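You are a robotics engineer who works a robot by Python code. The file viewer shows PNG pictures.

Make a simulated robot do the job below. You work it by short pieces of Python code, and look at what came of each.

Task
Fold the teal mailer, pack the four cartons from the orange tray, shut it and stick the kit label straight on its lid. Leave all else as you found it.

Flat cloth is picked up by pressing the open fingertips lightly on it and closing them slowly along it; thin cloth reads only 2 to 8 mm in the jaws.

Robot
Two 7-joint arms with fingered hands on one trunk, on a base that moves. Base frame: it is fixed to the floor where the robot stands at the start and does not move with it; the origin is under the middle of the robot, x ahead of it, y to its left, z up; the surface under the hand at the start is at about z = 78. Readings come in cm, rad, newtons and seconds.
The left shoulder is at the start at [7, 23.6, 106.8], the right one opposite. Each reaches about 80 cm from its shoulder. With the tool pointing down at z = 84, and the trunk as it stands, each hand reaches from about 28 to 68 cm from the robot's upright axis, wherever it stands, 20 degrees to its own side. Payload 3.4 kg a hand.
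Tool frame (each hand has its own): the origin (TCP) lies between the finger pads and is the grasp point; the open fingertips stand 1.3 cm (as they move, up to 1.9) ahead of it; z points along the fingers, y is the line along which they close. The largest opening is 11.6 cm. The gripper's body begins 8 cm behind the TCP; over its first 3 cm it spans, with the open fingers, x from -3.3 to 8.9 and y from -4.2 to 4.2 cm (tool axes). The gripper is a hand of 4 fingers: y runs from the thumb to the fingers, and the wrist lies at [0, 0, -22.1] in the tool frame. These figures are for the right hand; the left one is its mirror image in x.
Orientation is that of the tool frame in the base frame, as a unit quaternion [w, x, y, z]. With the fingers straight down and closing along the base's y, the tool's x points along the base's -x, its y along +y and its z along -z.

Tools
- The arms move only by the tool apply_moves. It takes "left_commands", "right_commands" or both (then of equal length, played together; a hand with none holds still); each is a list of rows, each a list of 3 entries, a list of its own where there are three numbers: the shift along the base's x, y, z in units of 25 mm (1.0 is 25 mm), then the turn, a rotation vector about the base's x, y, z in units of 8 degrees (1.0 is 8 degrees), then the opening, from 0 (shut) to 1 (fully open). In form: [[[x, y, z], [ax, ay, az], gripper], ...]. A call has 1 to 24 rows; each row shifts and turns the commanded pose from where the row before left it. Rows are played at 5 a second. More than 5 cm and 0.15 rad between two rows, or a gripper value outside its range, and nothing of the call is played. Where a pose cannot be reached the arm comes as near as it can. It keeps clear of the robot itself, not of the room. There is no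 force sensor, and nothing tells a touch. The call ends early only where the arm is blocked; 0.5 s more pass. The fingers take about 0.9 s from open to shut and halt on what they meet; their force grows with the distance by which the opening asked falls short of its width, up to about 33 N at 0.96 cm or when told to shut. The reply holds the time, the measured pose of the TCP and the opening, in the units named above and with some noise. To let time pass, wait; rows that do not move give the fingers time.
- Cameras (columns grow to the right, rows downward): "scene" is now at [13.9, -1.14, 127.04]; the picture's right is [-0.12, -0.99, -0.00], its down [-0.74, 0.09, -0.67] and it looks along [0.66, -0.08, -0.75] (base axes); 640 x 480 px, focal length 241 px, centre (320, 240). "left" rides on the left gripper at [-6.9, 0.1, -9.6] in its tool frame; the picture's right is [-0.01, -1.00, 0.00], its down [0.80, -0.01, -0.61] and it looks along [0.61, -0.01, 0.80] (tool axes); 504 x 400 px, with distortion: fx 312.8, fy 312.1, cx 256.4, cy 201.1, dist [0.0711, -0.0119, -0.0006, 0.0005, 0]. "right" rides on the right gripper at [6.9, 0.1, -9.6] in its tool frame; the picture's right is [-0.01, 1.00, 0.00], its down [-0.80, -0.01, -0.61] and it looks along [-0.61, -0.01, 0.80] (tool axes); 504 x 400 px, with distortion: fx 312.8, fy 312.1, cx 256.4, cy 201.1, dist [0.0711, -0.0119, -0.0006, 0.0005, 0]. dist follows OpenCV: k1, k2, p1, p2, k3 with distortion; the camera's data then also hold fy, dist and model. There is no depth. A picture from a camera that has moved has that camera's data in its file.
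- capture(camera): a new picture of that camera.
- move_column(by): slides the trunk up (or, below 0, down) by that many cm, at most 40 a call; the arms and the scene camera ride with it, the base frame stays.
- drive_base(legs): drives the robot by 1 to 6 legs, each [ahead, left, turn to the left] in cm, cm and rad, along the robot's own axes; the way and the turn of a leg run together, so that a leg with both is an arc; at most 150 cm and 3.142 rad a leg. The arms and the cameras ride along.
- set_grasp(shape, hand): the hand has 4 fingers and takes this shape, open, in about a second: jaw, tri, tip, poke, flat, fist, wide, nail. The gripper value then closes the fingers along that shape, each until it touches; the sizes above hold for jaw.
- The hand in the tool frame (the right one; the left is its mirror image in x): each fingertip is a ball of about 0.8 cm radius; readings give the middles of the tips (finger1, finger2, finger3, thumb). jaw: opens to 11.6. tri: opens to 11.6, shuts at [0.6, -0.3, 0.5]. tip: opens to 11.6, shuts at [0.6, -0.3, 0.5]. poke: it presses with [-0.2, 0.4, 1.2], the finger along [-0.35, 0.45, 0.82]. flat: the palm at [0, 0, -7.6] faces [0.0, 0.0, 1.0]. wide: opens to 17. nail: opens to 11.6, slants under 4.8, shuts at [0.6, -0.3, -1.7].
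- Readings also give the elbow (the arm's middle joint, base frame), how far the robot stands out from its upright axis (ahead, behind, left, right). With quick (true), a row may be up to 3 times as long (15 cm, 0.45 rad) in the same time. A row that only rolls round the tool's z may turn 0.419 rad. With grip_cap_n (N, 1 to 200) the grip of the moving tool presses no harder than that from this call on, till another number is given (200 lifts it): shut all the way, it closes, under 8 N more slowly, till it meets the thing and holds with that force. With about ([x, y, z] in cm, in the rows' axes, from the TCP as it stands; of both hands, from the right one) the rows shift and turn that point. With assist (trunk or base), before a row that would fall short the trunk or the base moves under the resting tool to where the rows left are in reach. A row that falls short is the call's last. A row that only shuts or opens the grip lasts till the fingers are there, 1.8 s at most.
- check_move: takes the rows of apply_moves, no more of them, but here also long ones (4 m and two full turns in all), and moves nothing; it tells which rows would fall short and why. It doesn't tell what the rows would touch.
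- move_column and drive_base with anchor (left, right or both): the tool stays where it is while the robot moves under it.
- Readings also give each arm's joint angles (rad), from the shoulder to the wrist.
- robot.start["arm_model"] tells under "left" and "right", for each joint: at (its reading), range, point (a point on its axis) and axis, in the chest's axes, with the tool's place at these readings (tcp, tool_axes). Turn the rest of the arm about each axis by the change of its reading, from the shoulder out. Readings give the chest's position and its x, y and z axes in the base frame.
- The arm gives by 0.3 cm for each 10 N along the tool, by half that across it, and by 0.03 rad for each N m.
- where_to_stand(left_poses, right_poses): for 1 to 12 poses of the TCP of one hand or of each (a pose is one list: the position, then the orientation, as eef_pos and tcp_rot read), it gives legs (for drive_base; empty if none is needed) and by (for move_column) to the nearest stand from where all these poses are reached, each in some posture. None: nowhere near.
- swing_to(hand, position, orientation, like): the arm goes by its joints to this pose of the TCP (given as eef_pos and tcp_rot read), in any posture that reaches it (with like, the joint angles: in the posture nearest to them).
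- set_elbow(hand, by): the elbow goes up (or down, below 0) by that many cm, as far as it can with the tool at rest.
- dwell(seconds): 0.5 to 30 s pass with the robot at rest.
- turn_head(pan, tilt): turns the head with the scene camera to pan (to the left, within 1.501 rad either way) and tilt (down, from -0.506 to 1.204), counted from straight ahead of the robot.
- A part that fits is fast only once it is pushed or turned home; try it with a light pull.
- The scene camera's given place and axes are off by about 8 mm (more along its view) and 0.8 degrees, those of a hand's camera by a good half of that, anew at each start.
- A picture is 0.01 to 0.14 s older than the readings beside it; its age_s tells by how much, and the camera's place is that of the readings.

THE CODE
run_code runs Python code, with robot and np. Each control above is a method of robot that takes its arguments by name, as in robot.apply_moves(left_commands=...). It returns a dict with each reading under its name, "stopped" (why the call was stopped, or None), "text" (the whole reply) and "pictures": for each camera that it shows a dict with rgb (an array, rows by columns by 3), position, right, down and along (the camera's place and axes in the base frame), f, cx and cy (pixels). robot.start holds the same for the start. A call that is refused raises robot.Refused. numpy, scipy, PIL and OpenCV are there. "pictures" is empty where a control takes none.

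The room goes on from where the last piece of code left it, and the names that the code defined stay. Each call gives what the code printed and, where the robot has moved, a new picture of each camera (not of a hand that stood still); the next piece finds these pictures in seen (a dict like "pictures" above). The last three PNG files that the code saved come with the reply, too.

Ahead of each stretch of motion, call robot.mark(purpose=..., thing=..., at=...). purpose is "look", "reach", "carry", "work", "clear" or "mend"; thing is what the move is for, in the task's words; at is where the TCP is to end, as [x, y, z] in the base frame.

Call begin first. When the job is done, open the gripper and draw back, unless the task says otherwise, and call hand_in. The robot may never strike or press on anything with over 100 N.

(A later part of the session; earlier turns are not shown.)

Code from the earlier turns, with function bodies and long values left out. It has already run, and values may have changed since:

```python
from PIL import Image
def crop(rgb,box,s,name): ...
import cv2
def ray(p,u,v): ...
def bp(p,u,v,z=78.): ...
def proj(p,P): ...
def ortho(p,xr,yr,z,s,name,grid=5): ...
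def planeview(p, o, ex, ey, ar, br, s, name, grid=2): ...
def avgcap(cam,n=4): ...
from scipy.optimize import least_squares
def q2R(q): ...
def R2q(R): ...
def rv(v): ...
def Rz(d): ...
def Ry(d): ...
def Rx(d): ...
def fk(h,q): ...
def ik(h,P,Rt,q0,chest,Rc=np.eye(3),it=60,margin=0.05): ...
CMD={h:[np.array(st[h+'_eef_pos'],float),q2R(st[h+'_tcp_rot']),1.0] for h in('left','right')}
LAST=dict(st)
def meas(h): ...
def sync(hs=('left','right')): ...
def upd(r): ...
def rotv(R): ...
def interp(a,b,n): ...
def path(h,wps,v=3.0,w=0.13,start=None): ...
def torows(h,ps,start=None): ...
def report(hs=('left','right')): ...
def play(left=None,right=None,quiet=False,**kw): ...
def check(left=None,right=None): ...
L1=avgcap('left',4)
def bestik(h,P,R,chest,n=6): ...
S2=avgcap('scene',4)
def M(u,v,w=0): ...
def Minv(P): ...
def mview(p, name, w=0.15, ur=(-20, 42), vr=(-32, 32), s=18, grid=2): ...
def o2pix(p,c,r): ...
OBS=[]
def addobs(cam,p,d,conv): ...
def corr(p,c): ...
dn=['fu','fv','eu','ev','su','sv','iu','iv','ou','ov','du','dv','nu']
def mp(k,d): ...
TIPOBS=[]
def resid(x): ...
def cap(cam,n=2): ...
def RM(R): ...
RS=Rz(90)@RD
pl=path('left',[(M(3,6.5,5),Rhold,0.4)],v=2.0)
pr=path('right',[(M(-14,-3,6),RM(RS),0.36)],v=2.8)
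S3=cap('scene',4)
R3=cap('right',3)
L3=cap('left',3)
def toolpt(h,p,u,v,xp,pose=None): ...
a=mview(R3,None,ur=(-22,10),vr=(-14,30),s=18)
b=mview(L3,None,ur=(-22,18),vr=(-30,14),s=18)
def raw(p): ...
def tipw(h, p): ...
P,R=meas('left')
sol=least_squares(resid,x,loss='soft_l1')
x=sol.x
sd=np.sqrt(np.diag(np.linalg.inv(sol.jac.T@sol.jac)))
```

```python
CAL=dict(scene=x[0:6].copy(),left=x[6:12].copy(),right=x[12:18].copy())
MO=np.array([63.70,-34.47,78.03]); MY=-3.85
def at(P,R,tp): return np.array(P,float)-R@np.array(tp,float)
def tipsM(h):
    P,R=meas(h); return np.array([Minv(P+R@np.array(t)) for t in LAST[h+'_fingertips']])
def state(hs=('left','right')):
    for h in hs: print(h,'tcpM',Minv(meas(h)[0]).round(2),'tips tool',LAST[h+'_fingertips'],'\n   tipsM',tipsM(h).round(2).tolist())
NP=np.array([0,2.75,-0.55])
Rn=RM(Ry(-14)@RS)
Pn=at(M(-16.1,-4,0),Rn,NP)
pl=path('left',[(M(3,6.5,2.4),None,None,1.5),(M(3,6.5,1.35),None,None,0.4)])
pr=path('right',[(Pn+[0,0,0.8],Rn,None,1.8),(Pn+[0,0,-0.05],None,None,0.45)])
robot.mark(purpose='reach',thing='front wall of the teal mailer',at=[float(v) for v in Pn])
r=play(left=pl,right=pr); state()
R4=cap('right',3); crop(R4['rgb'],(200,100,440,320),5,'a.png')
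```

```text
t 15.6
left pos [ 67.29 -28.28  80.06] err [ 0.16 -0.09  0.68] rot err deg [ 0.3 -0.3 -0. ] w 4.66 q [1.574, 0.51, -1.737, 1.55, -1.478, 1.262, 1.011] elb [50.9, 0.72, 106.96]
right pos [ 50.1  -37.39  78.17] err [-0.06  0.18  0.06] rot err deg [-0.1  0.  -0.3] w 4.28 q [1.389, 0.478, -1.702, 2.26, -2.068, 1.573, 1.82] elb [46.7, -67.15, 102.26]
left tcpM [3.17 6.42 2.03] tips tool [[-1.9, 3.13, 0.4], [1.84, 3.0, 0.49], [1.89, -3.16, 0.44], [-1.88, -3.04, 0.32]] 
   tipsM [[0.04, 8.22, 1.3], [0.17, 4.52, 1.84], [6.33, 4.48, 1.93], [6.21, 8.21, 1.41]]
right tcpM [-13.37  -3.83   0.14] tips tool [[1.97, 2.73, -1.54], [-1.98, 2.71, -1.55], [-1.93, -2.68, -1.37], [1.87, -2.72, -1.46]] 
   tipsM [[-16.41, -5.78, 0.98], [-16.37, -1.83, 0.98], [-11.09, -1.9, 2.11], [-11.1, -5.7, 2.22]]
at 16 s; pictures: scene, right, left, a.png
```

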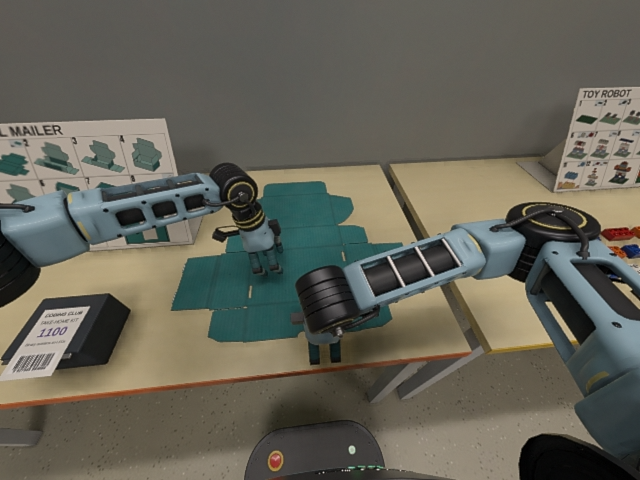

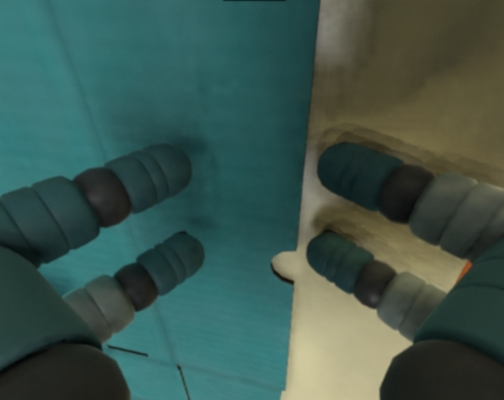

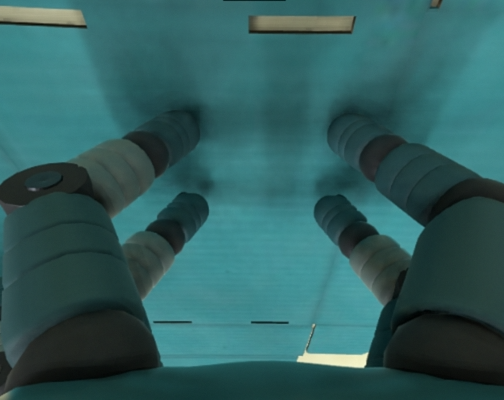

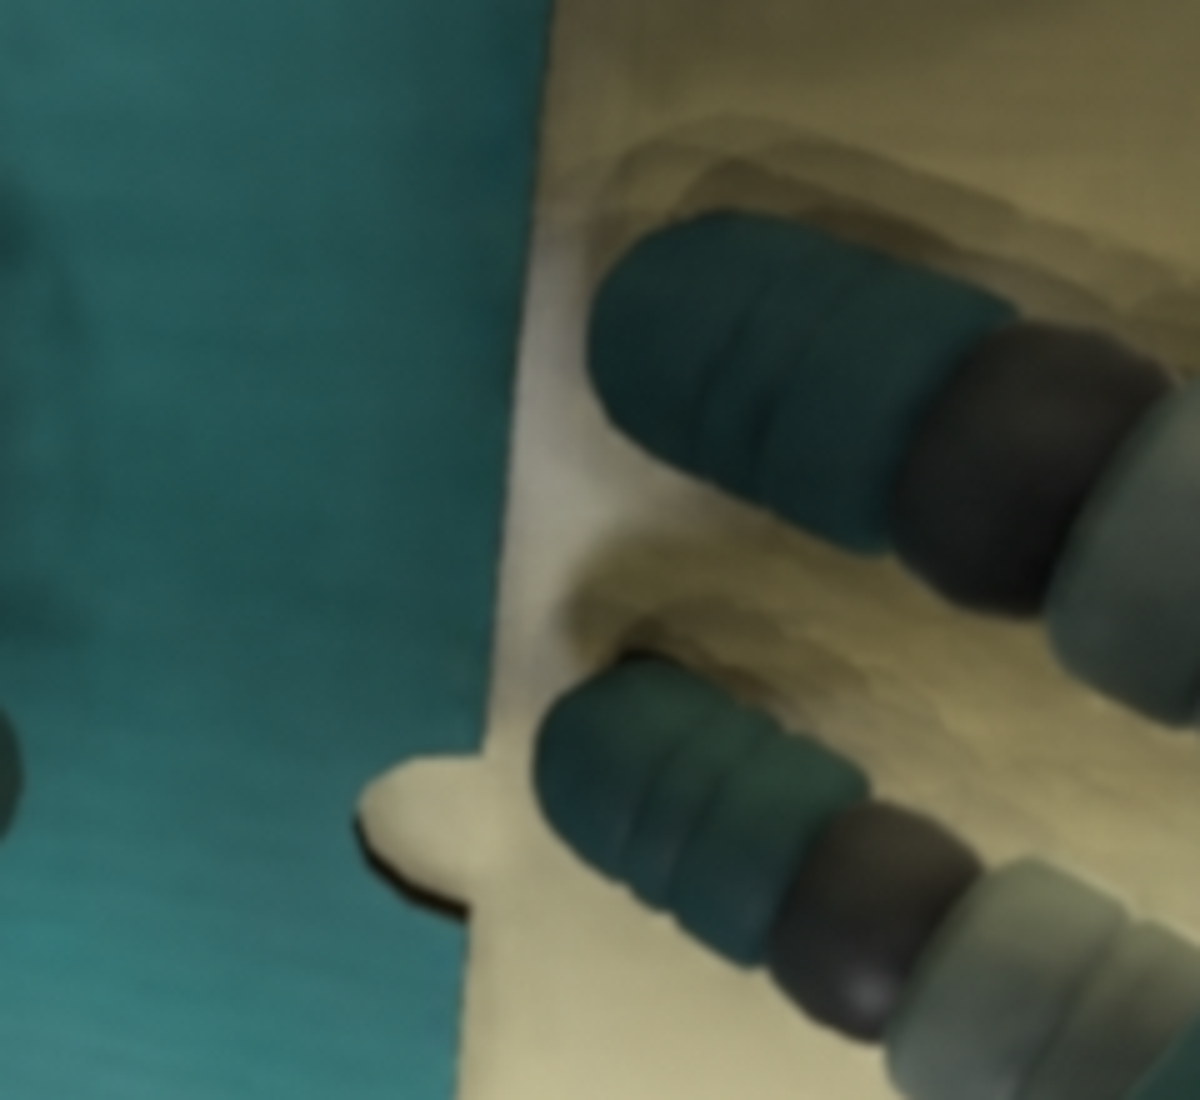

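```python
pr=path('right',[(CMD['right'][0]+[0,0,-0.3],None,None,0.3)])
r=play(right=pr); state()
R4=cap('right',3); crop(R4['rgb'],(200,100,440,320),5,'a.png')
```

```text
t 16.1
right pos [ 49.92 -37.31  78.01] err [-0.24  0.26  0.2 ] rot err deg [-0.1  0.  -0.3] w 4.23 q [1.388, 0.478, -1.703, 2.258, -2.072, 1.571, 1.819] elb [46.7, -67.15, 102.26]
left tcpM [3.16 6.42 2.06] tips tool [[-1.83, 3.12, 0.51], [1.84, 3.0, 0.49], [1.89, -3.16, 0.44], [-1.86, -3.08, 0.44]] 
   tipsM [[0.04, 8.13, 1.23], [0.16, 4.52, 1.87], [6.32, 4.48, 1.96], [6.24, 8.18, 1.33]]
right tcpM [-13.56  -3.76  -0.02] tips tool [[1.97, 2.73, -1.54], [-1.98, 2.71, -1.55], [-1.93, -2.68, -1.37], [1.87, -2.72, -1.46]] 
   tipsM [[-16.59, -5.71, 0.82], [-16.55, -1.76, 0.82], [-11.28, -1.84, 1.95], [-11.28, -5.64, 2.06]]
at 16 s; pictures: scene, a.png
```

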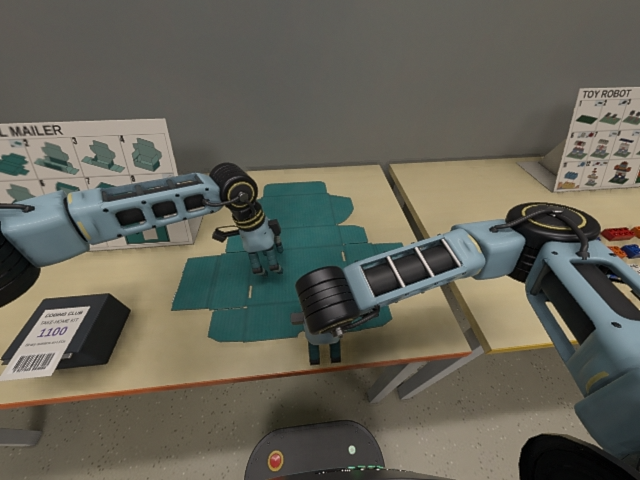

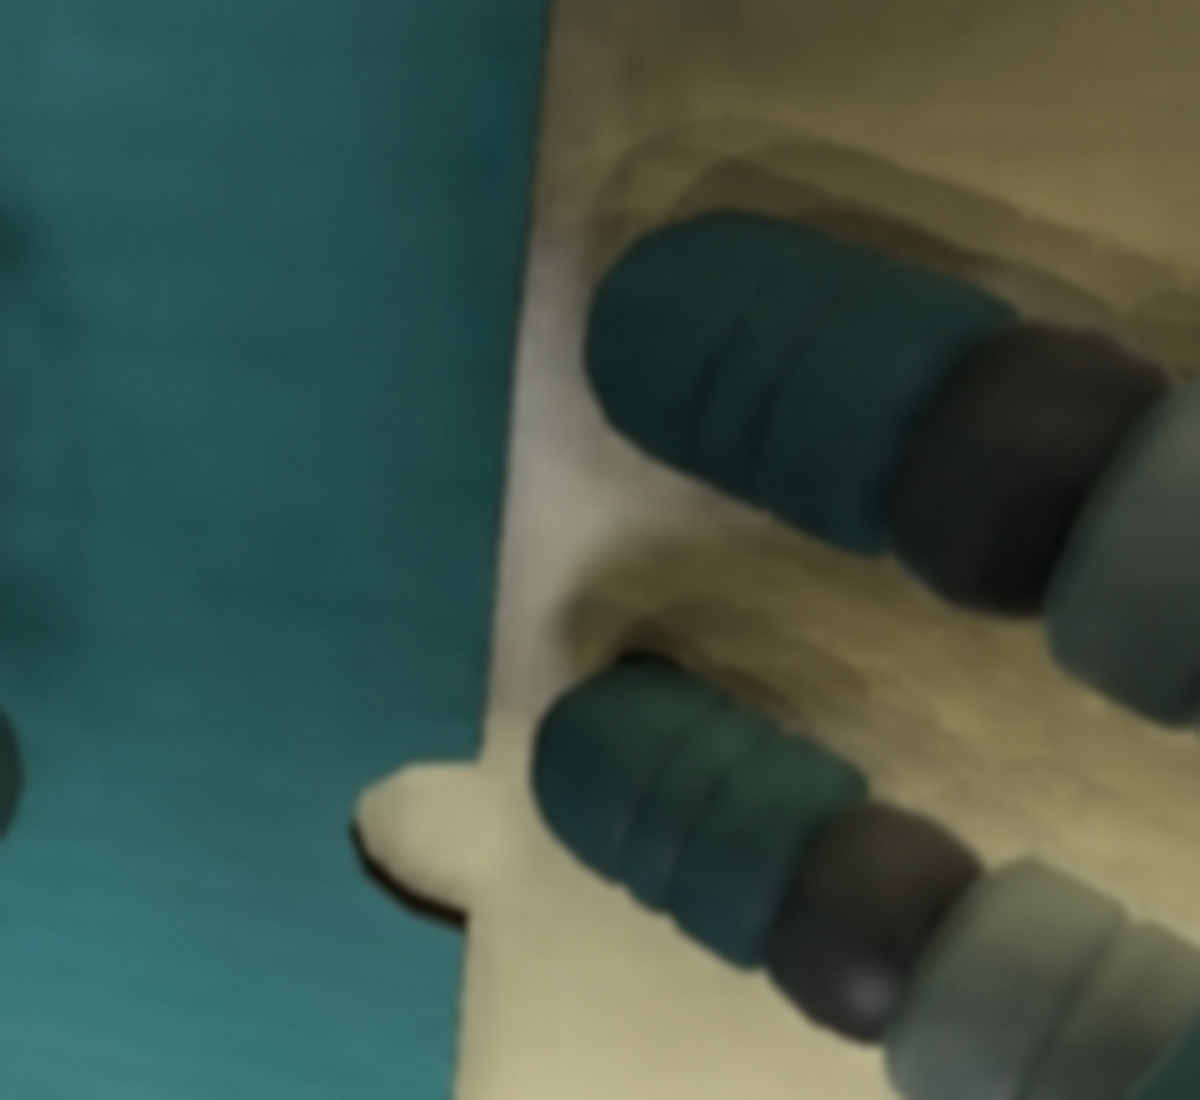

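```python
robot.mark(purpose='work',thing='front wall of the teal mailer',at=[float(v) for v in M(-5,-4,6)])
pr=path('right',[(CMD['right'][0]+Rz(MY)@[1.4,0,0.03],None,None,0.35)])
r=play(right=pr); state()
R4=cap('right',3); crop(R4['rgb'],(200,100,440,320),5,'a.png')
```

```text
t 17.5
right pos [ 50.95 -37.75  78.13] err [-0.61 -0.09  0.29] rot err deg [-0.1  0.4 -0.2] w 4.22 q [1.393, 0.492, -1.693, 2.227, -2.054, 1.553, 1.772] elb [46.96, -67.68, 102.56]
left tcpM [3.12 6.43 2.05] tips tool [[-1.89, 3.0, 0.49], [1.84, 3.0, 0.49], [1.89, -3.16, 0.44], [-1.88, -3.16, 0.56]] 
   tipsM [[0.12, 8.22, 1.25], [0.11, 4.54, 1.87], [6.27, 4.49, 1.94], [6.28, 8.19, 1.19]]
right tcpM [-12.5   -4.13   0.1 ] tips tool [[1.97, 2.73, -1.54], [-1.98, 2.71, -1.55], [-1.93, -2.68, -1.37], [1.87, -2.72, -1.46]] 
   tipsM [[-15.53, -6.08, 0.96], [-15.49, -2.13, 0.96], [-10.21, -2.2, 2.06], [-10.21, -6.0, 2.17]]
at 17 s; pictures: scene, right, a.png
```

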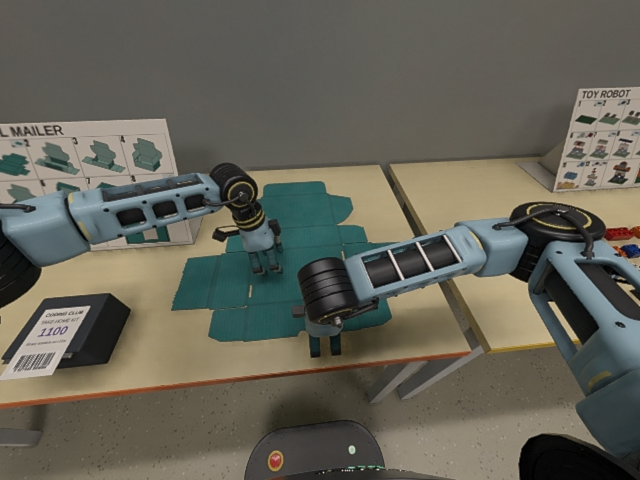

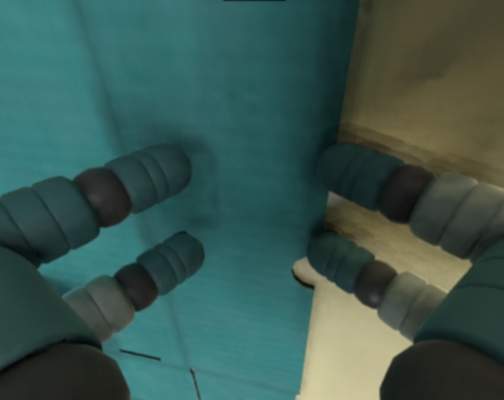

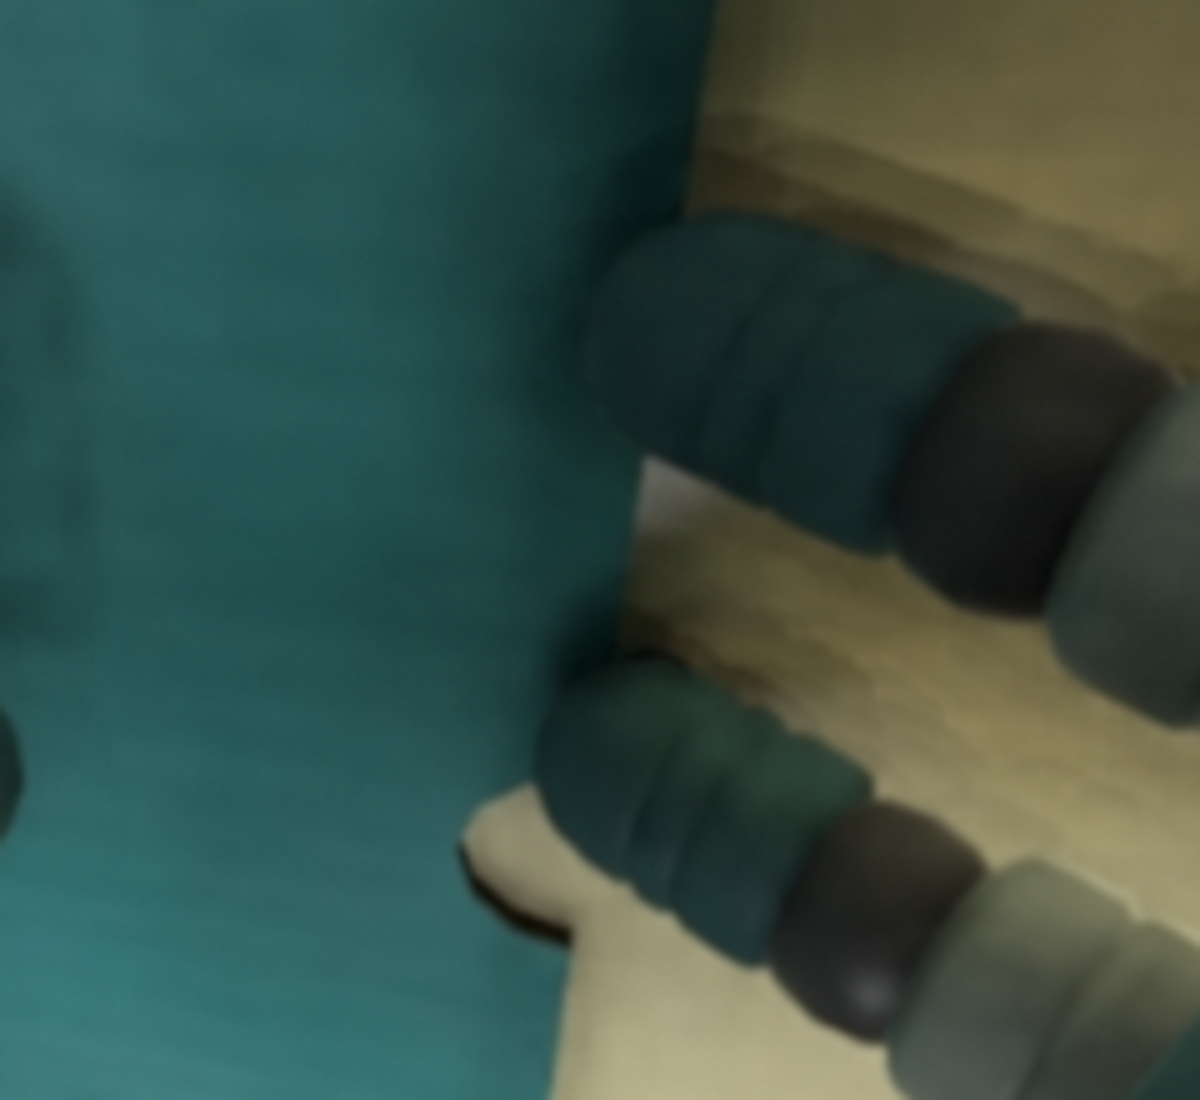

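```python
c0=CMD['right'][0].copy()
pr=path('right',[(c0+Rz(MY)@[-0.1,0,0.6],None,None,0.35),(c0+Rz(MY)@[0.05,0,1.9],None,None,0.45)])
r=play(right=pr); state()
R4=cap('right',3); crop(R4['rgb'],(200,100,440,320),5,'a.png')
```

```text
t 19.0
right pos [ 51.5  -37.52  79.8 ] err [-0.11  0.15  0.06] rot err deg [-0.2  0.  -0.2] w 4.24 q [1.419, 0.492, -1.658, 2.238, -2.018, 1.581, 1.768] elb [46.84, -67.39, 103.2]
left tcpM [3.22 6.42 2.02] tips tool [[-1.92, 3.06, 0.42], [1.84, 3.0, 0.49], [1.89, -3.16, 0.44], [-1.88, -3.15, 0.36]] 
   tipsM [[0.16, 8.25, 1.3], [0.21, 4.53, 1.86], [6.37, 4.47, 1.89], [6.37, 8.2, 1.34]]
right tcpM [-11.97  -3.86   1.77] tips tool [[1.97, 2.73, -1.54], [-1.98, 2.71, -1.55], [-1.93, -2.68, -1.37], [1.87, -2.72, -1.46]] 
   tipsM [[-14.99, -5.82, 2.61], [-14.97, -1.87, 2.61], [-9.69, -1.93, 3.74], [-9.69, -5.73, 3.85]]
at 19 s; pictures: scene, right, a.png
```

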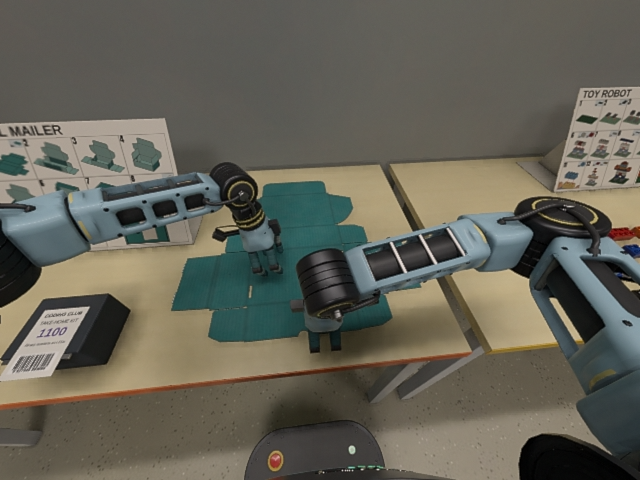

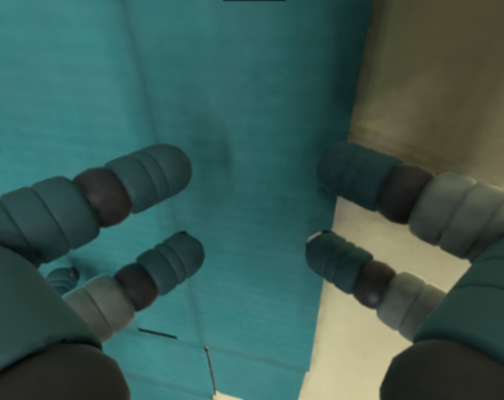

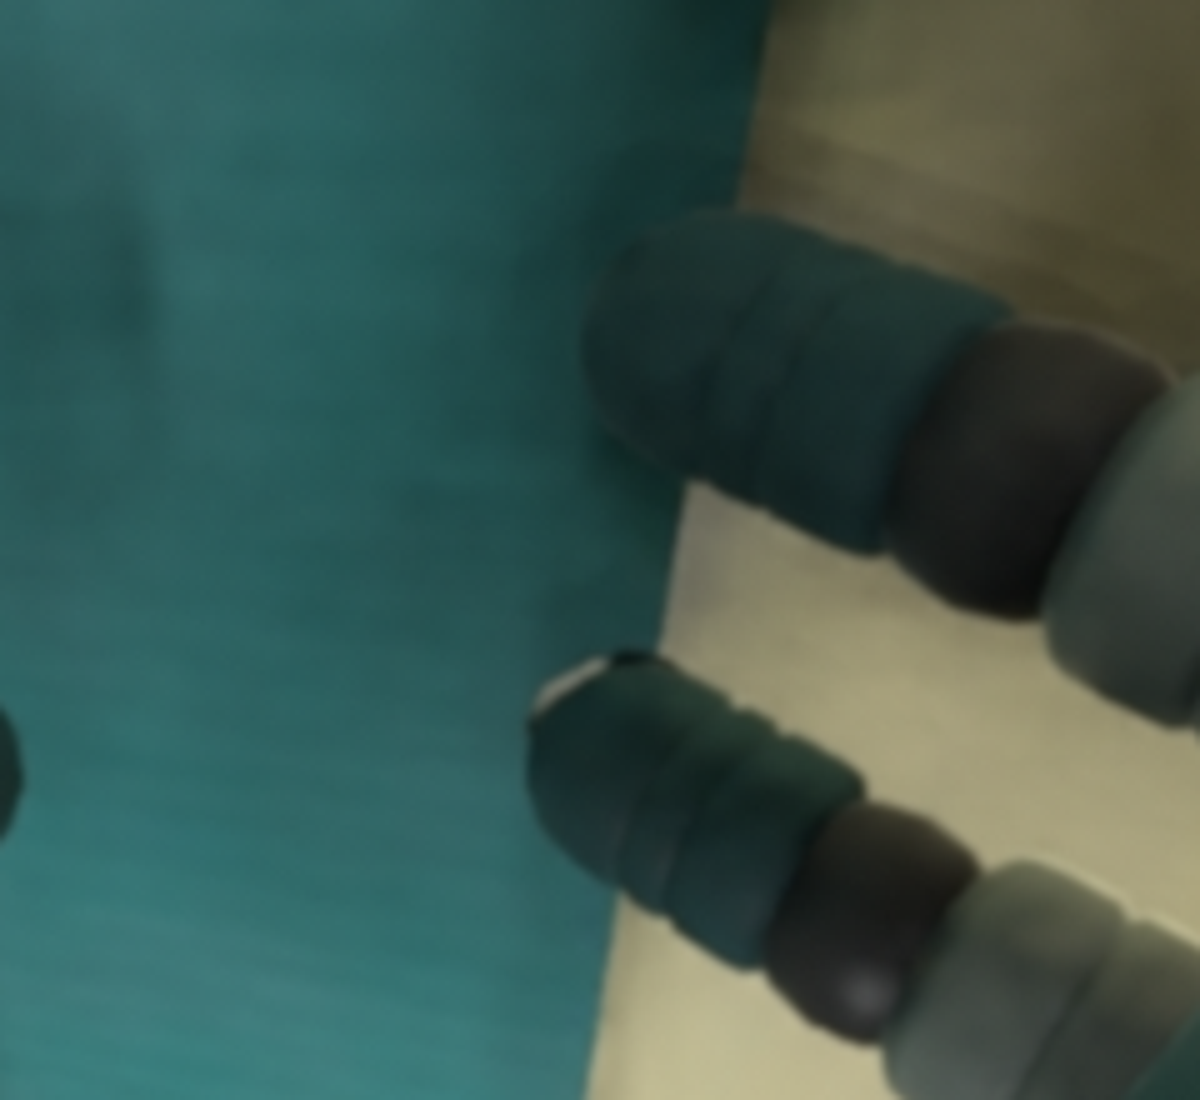

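```python
G=dict(bu=7.72,bv=12.05,fh=7.66,fv=11.82,el=7.22,oh=7.88,sw=0.75,ih=7.33,ll=15.0,lv=11.0,th=7.0,tv=10.5,dl=6.85)
def T(R=np.eye(3),t=(0,0,0)):
    A=np.eye(4);A[:3,:3]=R;A[:3,3]=t;return A
def hinge(p,ax,deg):
    R=rv(np.array(ax,float)*np.radians(deg)); p=np.array(p,float); return T(R,p-R@p)
ANG0=dict(front=0,back=0,lid=0,tuck=0,efL=0,efR=0,ebL=0,ebR=0,oL=0,oR=0,sL=0,sR=0,iL=0,iR=0,dL=0,dR=0)
def panels(pose,A):
    "pose: x,y,z,yaw,pitch,roll ; returns name -> (4x4, outline in flat coordinates); mid-plane at w=0.1"
    B=T(Rz(pose[3])@Ry(pose[4])@Rx(pose[5]),pose[:3]); g=G; bu,bv=g['bu'],g['bv']; h=0.1; out={}
    out['base']=(B,[(-bu,-bv),(-bu,bv),(bu,bv),(bu,-bv)])
    F=B@hinge([-bu,0,h],[0,1,0],A['front']); fu=bu+g['fh']; fv=g['fv']
    notch=[(-fu+1.07*np.sin(a),1.1*np.cos(a)) for a in np.linspace(0,np.pi,7)]
    out['front']=(F,[(-bu,fv),(-fu,fv)]+notch+[(-fu,-fv),(-bu,-fv)])
    K=B@hinge([bu,0,h],[0,-1,0],A['back']); out['back']=(K,[(bu,fv),(fu,fv),(fu,-fv),(bu,-fv)])
    L=K@hinge([fu,0,h],[0,-1,0],A['lid']); lu=fu+g['ll']; lv=g['lv']; out['lid']=(L,[(fu,lv),(lu,lv),(lu,-lv),(fu,-lv)])
    U=L@hinge([lu,0,h],[0,-1,0],A['tuck']); tu=lu+g['th']; tv=g['tv']
    out['tuck']=(U,[(lu,tv),(tu-1.8,tv),(tu-.55,tv-.55),(tu,tv-1.8),(tu,-tv+1.8),(tu-.55,-tv+.55),(tu-1.8,-tv),(lu,-tv)])
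    for S,s in(('L',1),('R',-1)):
        ev=fv+g['el']
        for nm,W,sg in(('ef',F,-1),('eb',K,1)):
            out[nm+S]=(W@hinge([0,s*fv,h],[s,0,0],A[nm+S]),[(sg*7.98,s*fv),(sg*15.17,s*fv),(sg*14.88,s*16.5),(sg*13.58,s*ev),(sg*8.4,s*ev),(sg*7.98,s*(ev-.45))])
        O=B@hinge([0,s*bv,h],[s,0,0],A['o'+S]); ov=bv+g['oh']; out['o'+S]=(O,[(-7.78,s*bv),(-7.78,s*ov),(7.78,s*ov),(7.78,s*bv)])
        St=O@hinge([0,s*ov,h],[s,0,0],A['s'+S]); sv=ov+g['sw']; out['s'+S]=(St,[(-7.38,s*ov),(-7.38,s*sv),(7.38,s*sv),(7.38,s*ov)])
        I=St@hinge([0,s*sv,h],[s,0,0],A['i'+S]); iv=sv+g['ih']
        out['i'+S]=(I,[(-7.38,s*sv),(-7.09,s*iv),(-5.4,s*iv),(-5.25,s*(iv+.25)),(-2.85,s*(iv+.25)),(-2.7,s*iv),(2.7,s*iv),(2.85,s*(iv+.25)),(5.25,s*(iv+.25)),(5.4,s*iv),(7.09,s*iv),(7.38,s*sv)])
        dv=lv+g['dl']
        out['d'+S]=(L@hinge([0,s*lv,h],[s,0,0],A['d'+S]),[(15.6,s*lv),(16.2,s*12.8),(17.4,s*14.6),(19.4,s*16.3),(22.0,s*dv),(27.39,s*dv),(29.6,s*lv)])
        for j,sg in enumerate((-1,1)): out['slot%d'%j+S]=(B,[(sg*2.5,s*11.2),(sg*5.6,s*11.2),(sg*5.6,s*11.68),(sg*2.5,s*11.68)])
    return out
def ppt(pan,name,u,v,w=0.1): return (pan[name][0]@np.array([u,v,w,1.]))[:3]
def overlay(p,pose,A,name,box=None,s=2.5,w=0.15):
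    H,W=p['rgb'].shape[:2]; box=box or (0,0,W,H)
    im=np.array(Image.fromarray(p['rgb']).crop(box).resize((int((box[2]-box[0])*s),int((box[3]-box[1])*s)),Image.BICUBIC))
    for k,(B,o) in panels(pose,A).items():
        o=np.array(o+[o[0]]); pts=np.vstack([np.linspace(o[i],o[i+1],8) for i in range(len(o)-1)])
        P=(B@np.c_[pts,np.full(len(pts),w),np.ones(len(pts))].T).T[:,:3]; uv=(proj(p,P)-box[:2]+0.5)*s-0.5
        for a,b in zip(uv[:-1],uv[1:]):
            if np.isfinite(a).all() and np.isfinite(b).all() and np.abs([a,b]).max()<5000: cv2.line(im,tuple(int(t*8) for t in a),tuple(int(t*8) for t in b),(255,40,40),1,cv2.LINE_AA,3)
    if name: Image.fromarray(im).save(name)
    return im
def fitpts(obs,pose,A,free,verbose=True):
    "obs: (pic,panel,u,v,px,py); free: names out of x,y,z,yaw,pitch,roll and angle keys"
    pn=['x','y','z','yaw','pitch','roll']
    def un(z):
        po=np.array(pose,float);a=dict(A)
        for n,t in zip(free,z):
            if n in pn: po[pn.index(n)]=t
            else: a[n]=t
        return po,a
    z0=np.array([pose[pn.index(n)] if n in pn else A[n] for n in free],float)
    def f(z):
        pan=panels(*un(z)); return np.r_[np.concatenate([proj(p,ppt(pan,k,u,v))[0]-[a,b] for p,k,u,v,a,b in obs]),(z-z0)*0.005]
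    s=least_squares(f,z0,loss='soft_l1')
    if verbose:
        sd=np.sqrt(np.diag(np.linalg.pinv(s.jac.T@s.jac))); print({n:(round(float(t),2),round(float(e),2)) for n,t,e in zip(free,s.x,sd)},'res',s.fun[:-len(free)].round(1))
    return un(s.x)
POSE=np.array([63.70,-34.47,78.03,-3.85,0,0]); ANG=dict(ANG0)
S4=cap('scene',3); L4=cap('left',2)
overlay(S4,POSE,ANG,'a.png',(160,170,440,360),4.5); overlay(R4,POSE,ANG,'b.png'); overlay(L4,POSE,ANG,'c.png')
```

```text
at 19 s; pictures: a.png, b.png, c.png
```

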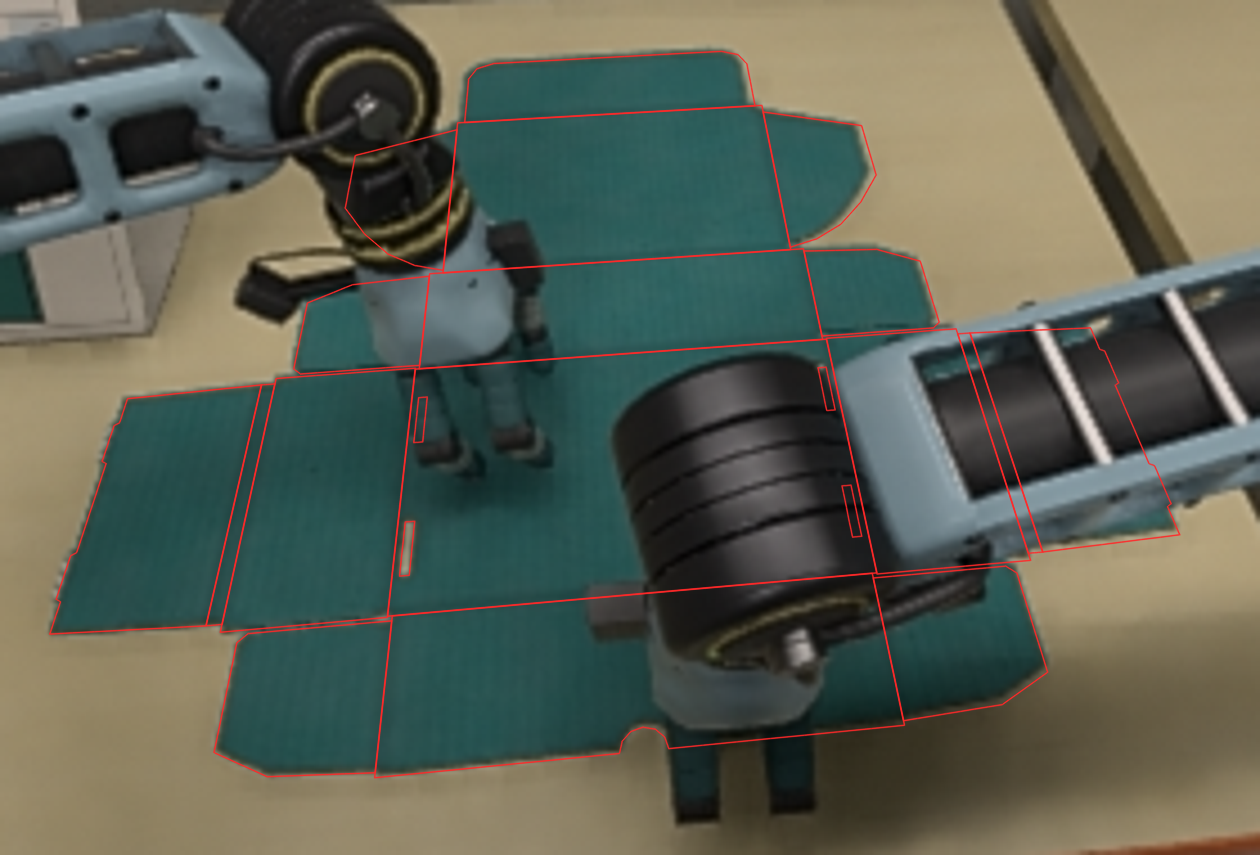

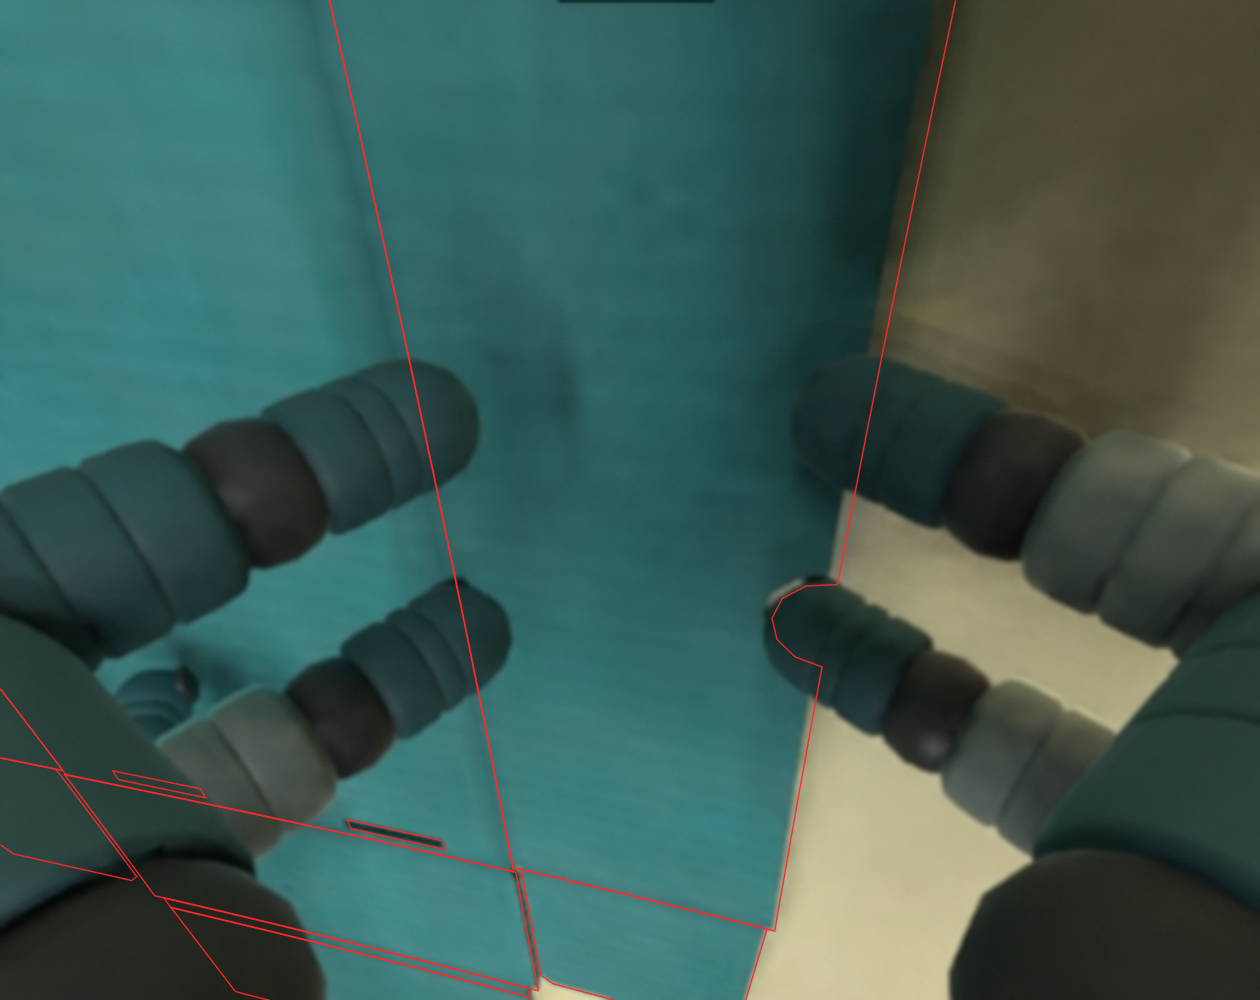

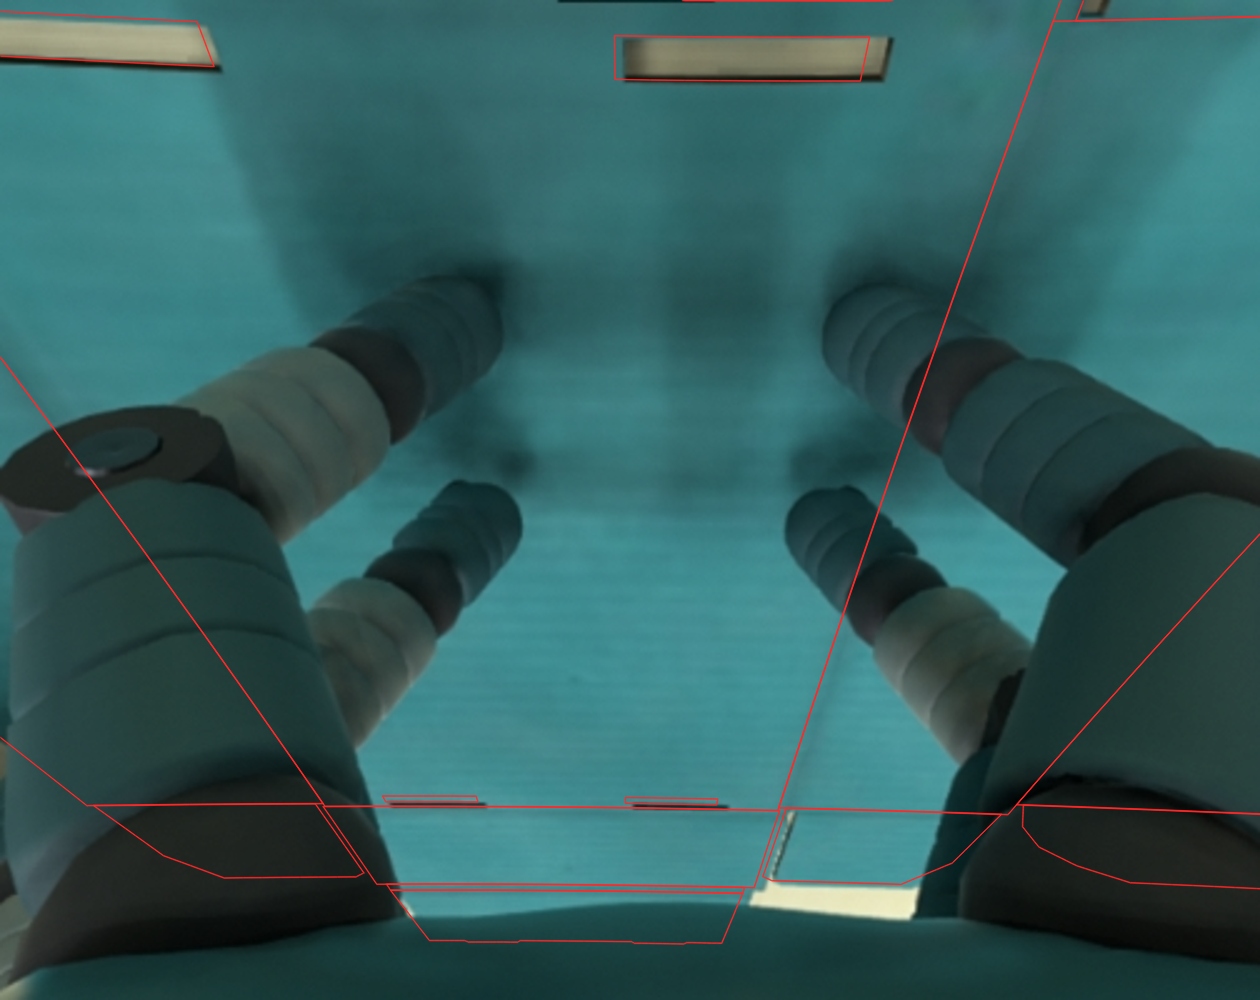

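```python
Pl,Rl=meas('left')
for n,(u,v,xp) in dict(dip1=(147,153,-1.9),dipT=(381,156,-1.9),dip2=(166,237,1.9),dip3=(356,238,1.9),tip1=(179,133,-1.9),tipT=(350,135,-1.9),pip1=(47,181,-2.85),pipT=(480,225,-1.9)).items(): print(n,toolpt('left',L4,u,v,xp))
L1c=corr(L1,CAL['left']); 
S2c=corr(S2,CAL['scene'])
for uv in [(100,395),(250,378.5),(400,360),(468,351.5),(380,164.5),(430,266)]: print(uv,Minv(bp(S2c,*uv,z=78.03)))
print('R3 edge',[Minv(bp(R3,*uv,z=78.03)).round(2) for uv in [(424,0),(385,150),(323,398)]])
crop(S2['rgb'],(330,280,520,410),6,'a.png')
```

```text
dip1 [-1.9    3.844 -1.269]
dipT [-1.9   -3.686 -1.264]
dip2 [ 1.9    3.869 -1.203]
dip3 [ 1.9   -3.71  -1.121]
tip1 [-1.9    3.124  0.251]
tipT [-1.9   -3.052  0.271]
pip1 [-2.85   4.963 -4.361]
pipT [-1.9   -4.935 -4.566]
(100, 395) [-21.868  35.144   0.   ]
(250, 378.5) [-21.86    9.739   0.   ]
(400, 360) [-21.513 -18.064   0.   ]
(468, 351.5) [-21.324 -31.623   0.   ]
(380, 164.5) [ 45.47  -32.279   0.   ]
(430, 266) [ -1.215 -32.374   0.   ]
R3 edge [array([-21.54,  -7.91,   0.  ]), array([-21.68,  -1.13,   0.  ]), array([-21.83,  30.61,   0.  ])]
at 19 s; pictures: a.png
```

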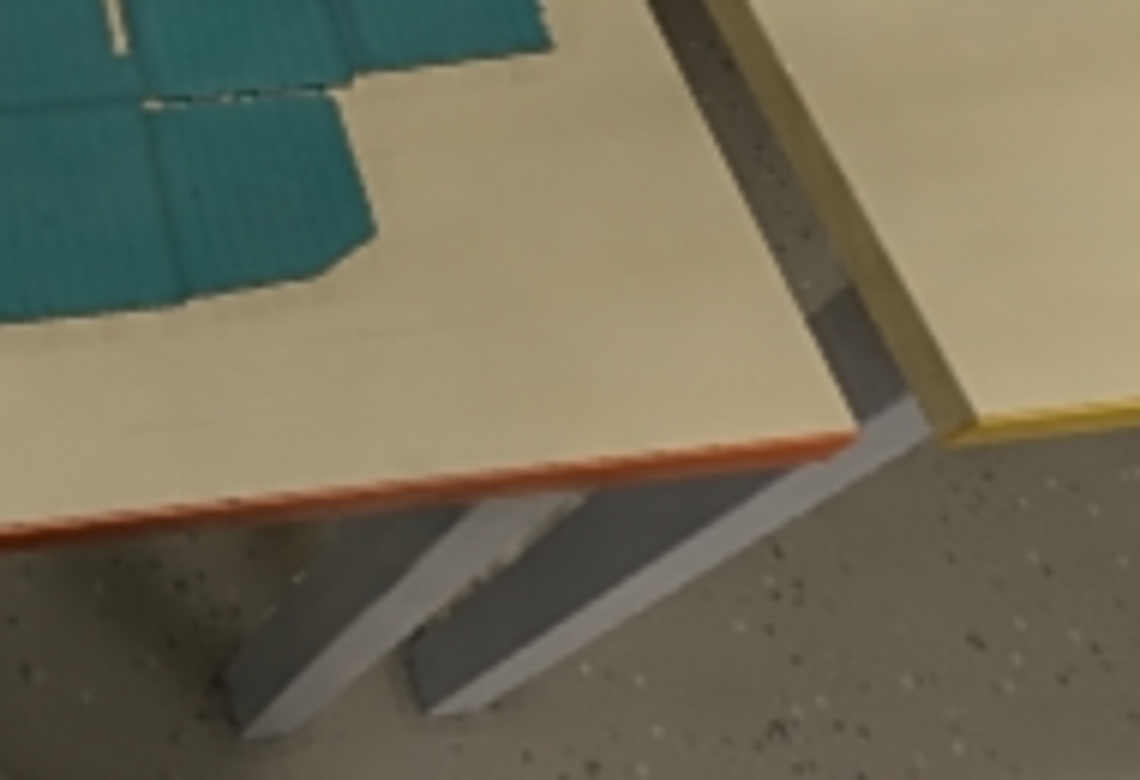

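```python
def tiltR(th): return RM(Ry(-th)@RS)
TIPN=np.array([0,2.72,-1.45])
pl=path('left',[(M(3.3,6.3,2.9),RM(Rx(-7)@RS),0.45,0.8),(M(5.2,5.5,2.6),RM(RS),0.8,0.8),(M(5.2,5.5,2.0),None,None,0.6),(M(5.2,5.5,1.35),None,None,0.35)])
pr=path('right',[(at(M(-17.5,-5,2.2),tiltR(36),TIPN),tiltR(36),None,0.6)])
robot.mark(purpose='mend',thing='teal mailer: new hold to slide it over the table edge',at=[float(v) for v in M(5.2,5.5,1.35)])
print(len(pl),len(pr))
r=play(left=pl,right=pr); state()
```

```text
8 5
t 21.3
left pos [ 69.31 -29.37  79.62] err [ 0.05 -0.04  0.24] rot err deg [-0.1  0.1 -0. ] w 9.28 q [1.616, 0.311, -1.799, 1.344, -1.478, 1.368, 1.011] elb [52.51, -4.27, 107.57]
right pos [ 48.86 -38.4   80.7 ] err [-0.09  0.09  0.04] rot err deg [ 0.1 -0.1 -0.1] w 4.23 q [1.517, 0.368, -1.901, 2.501, -2.407, 1.768, 2.166] elb [48.55, -64.54, 104.3]
left tcpM [5.25 5.47 1.59] tips tool [[-1.87, 5.4, 0.53], [1.91, 5.37, 0.55], [1.88, -5.54, 0.47], [-1.9, -5.39, 0.54]] 
   tipsM [[-0.14, 7.34, 1.06], [-0.12, 3.56, 1.05], [10.79, 3.58, 1.12], [10.65, 7.36, 1.04]]
right tcpM [-14.54  -4.92   2.67] tips tool [[1.97, 2.73, -1.54], [-1.98, 2.71, -1.55], [-1.93, -2.68, -1.37], [1.87, -2.72, -1.46]] 
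   tipsM [[-17.66, -6.88, 2.3], [-17.64, -2.93, 2.33], [-13.18, -3.0, 5.36], [-13.21, -6.8, 5.45]]
at 21 s; pictures: scene, right, left
```

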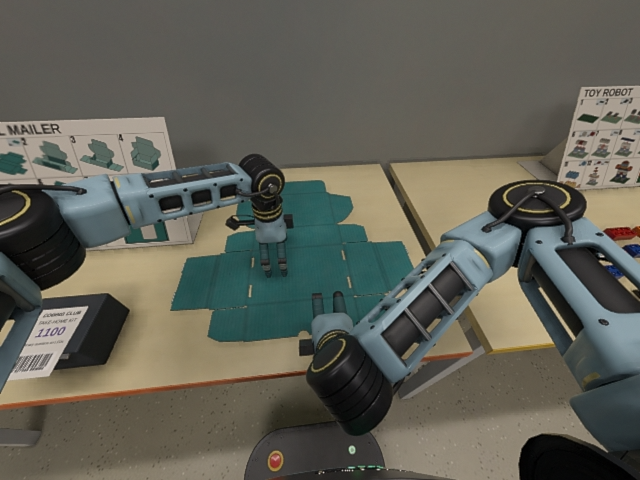

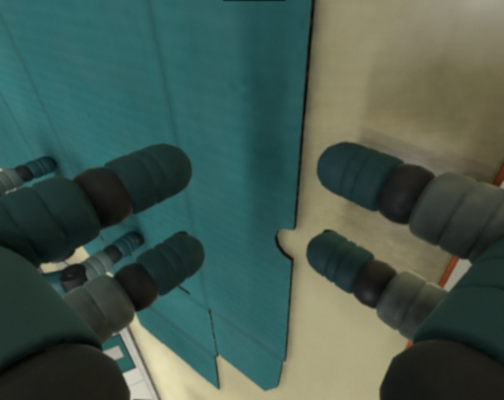

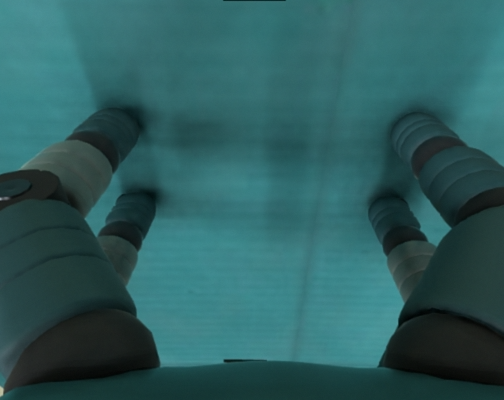

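```python
TAB=dict(o=M(-21.65,0,0).copy(),yaw=-3.85-0.4)
robot.mark(purpose='carry',thing='teal mailer: slide its front over the table edge',at=[float(v) for v in M(5.2-17.5,5.5,1.5)])
b0=np.array(LAST['robot x, y, heading'])
r=upd(robot.drive_base(legs=[[-17.5,0,0]])); print(r['stopped'],LAST['robot x, y, heading'])
report(); state()
S5=cap('scene',3);R5=cap('right',2);L5=cap('left',2)
d=Rz(MY)@[-17.3,0,0]; POSE[:3]+=d; POSE[3]=-3.4
overlay(S5,POSE,ANG,'a.png',(160,170,440,360),4.5); overlay(R5,POSE,ANG,'b.png')
```

```text
None [-0.94, -30.12, -0.064]
left pos [ 51.63 -28.44  79.38] err [-17.63   0.89   0.  ] rot err deg [-0.2 -0.1 -0.1] w 9.1 q [1.614, 0.314, -1.801, 1.351, -1.482, 1.361, 1.014] elb [34.73, -3.19, 107.65]
right pos [ 31.15 -37.34  80.86] err [-17.8    1.15   0.2 ] rot err deg [ 0.2 -0.2 -0.2] w 4.23 q [1.517, 0.37, -1.901, 2.501, -2.407, 1.768, 2.166] elb [30.5, -63.5, 104.66]
left tcpM [-12.45   5.21   1.35] tips tool [[-1.88, 5.51, 0.48], [1.94, 5.44, 0.38], [1.89, -5.52, 0.35], [-1.93, -5.56, 0.37]] 
   tipsM [[-17.95, 7.1, 0.85], [-17.89, 3.28, 0.97], [-6.93, 3.3, 1.02], [-6.88, 7.12, 0.98]]
right tcpM [-32.28  -5.05   2.83] tips tool [[1.97, 2.73, -1.54], [-1.98, 2.71, -1.55], [-1.93, -2.68, -1.37], [1.87, -2.72, -1.46]] 
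   tipsM [[-35.4, -7.01, 2.45], [-35.38, -3.06, 2.49], [-30.92, -3.13, 5.52], [-30.96, -6.93, 5.61]]
at 24 s; pictures: scene, right, left, a.png, b.png
```

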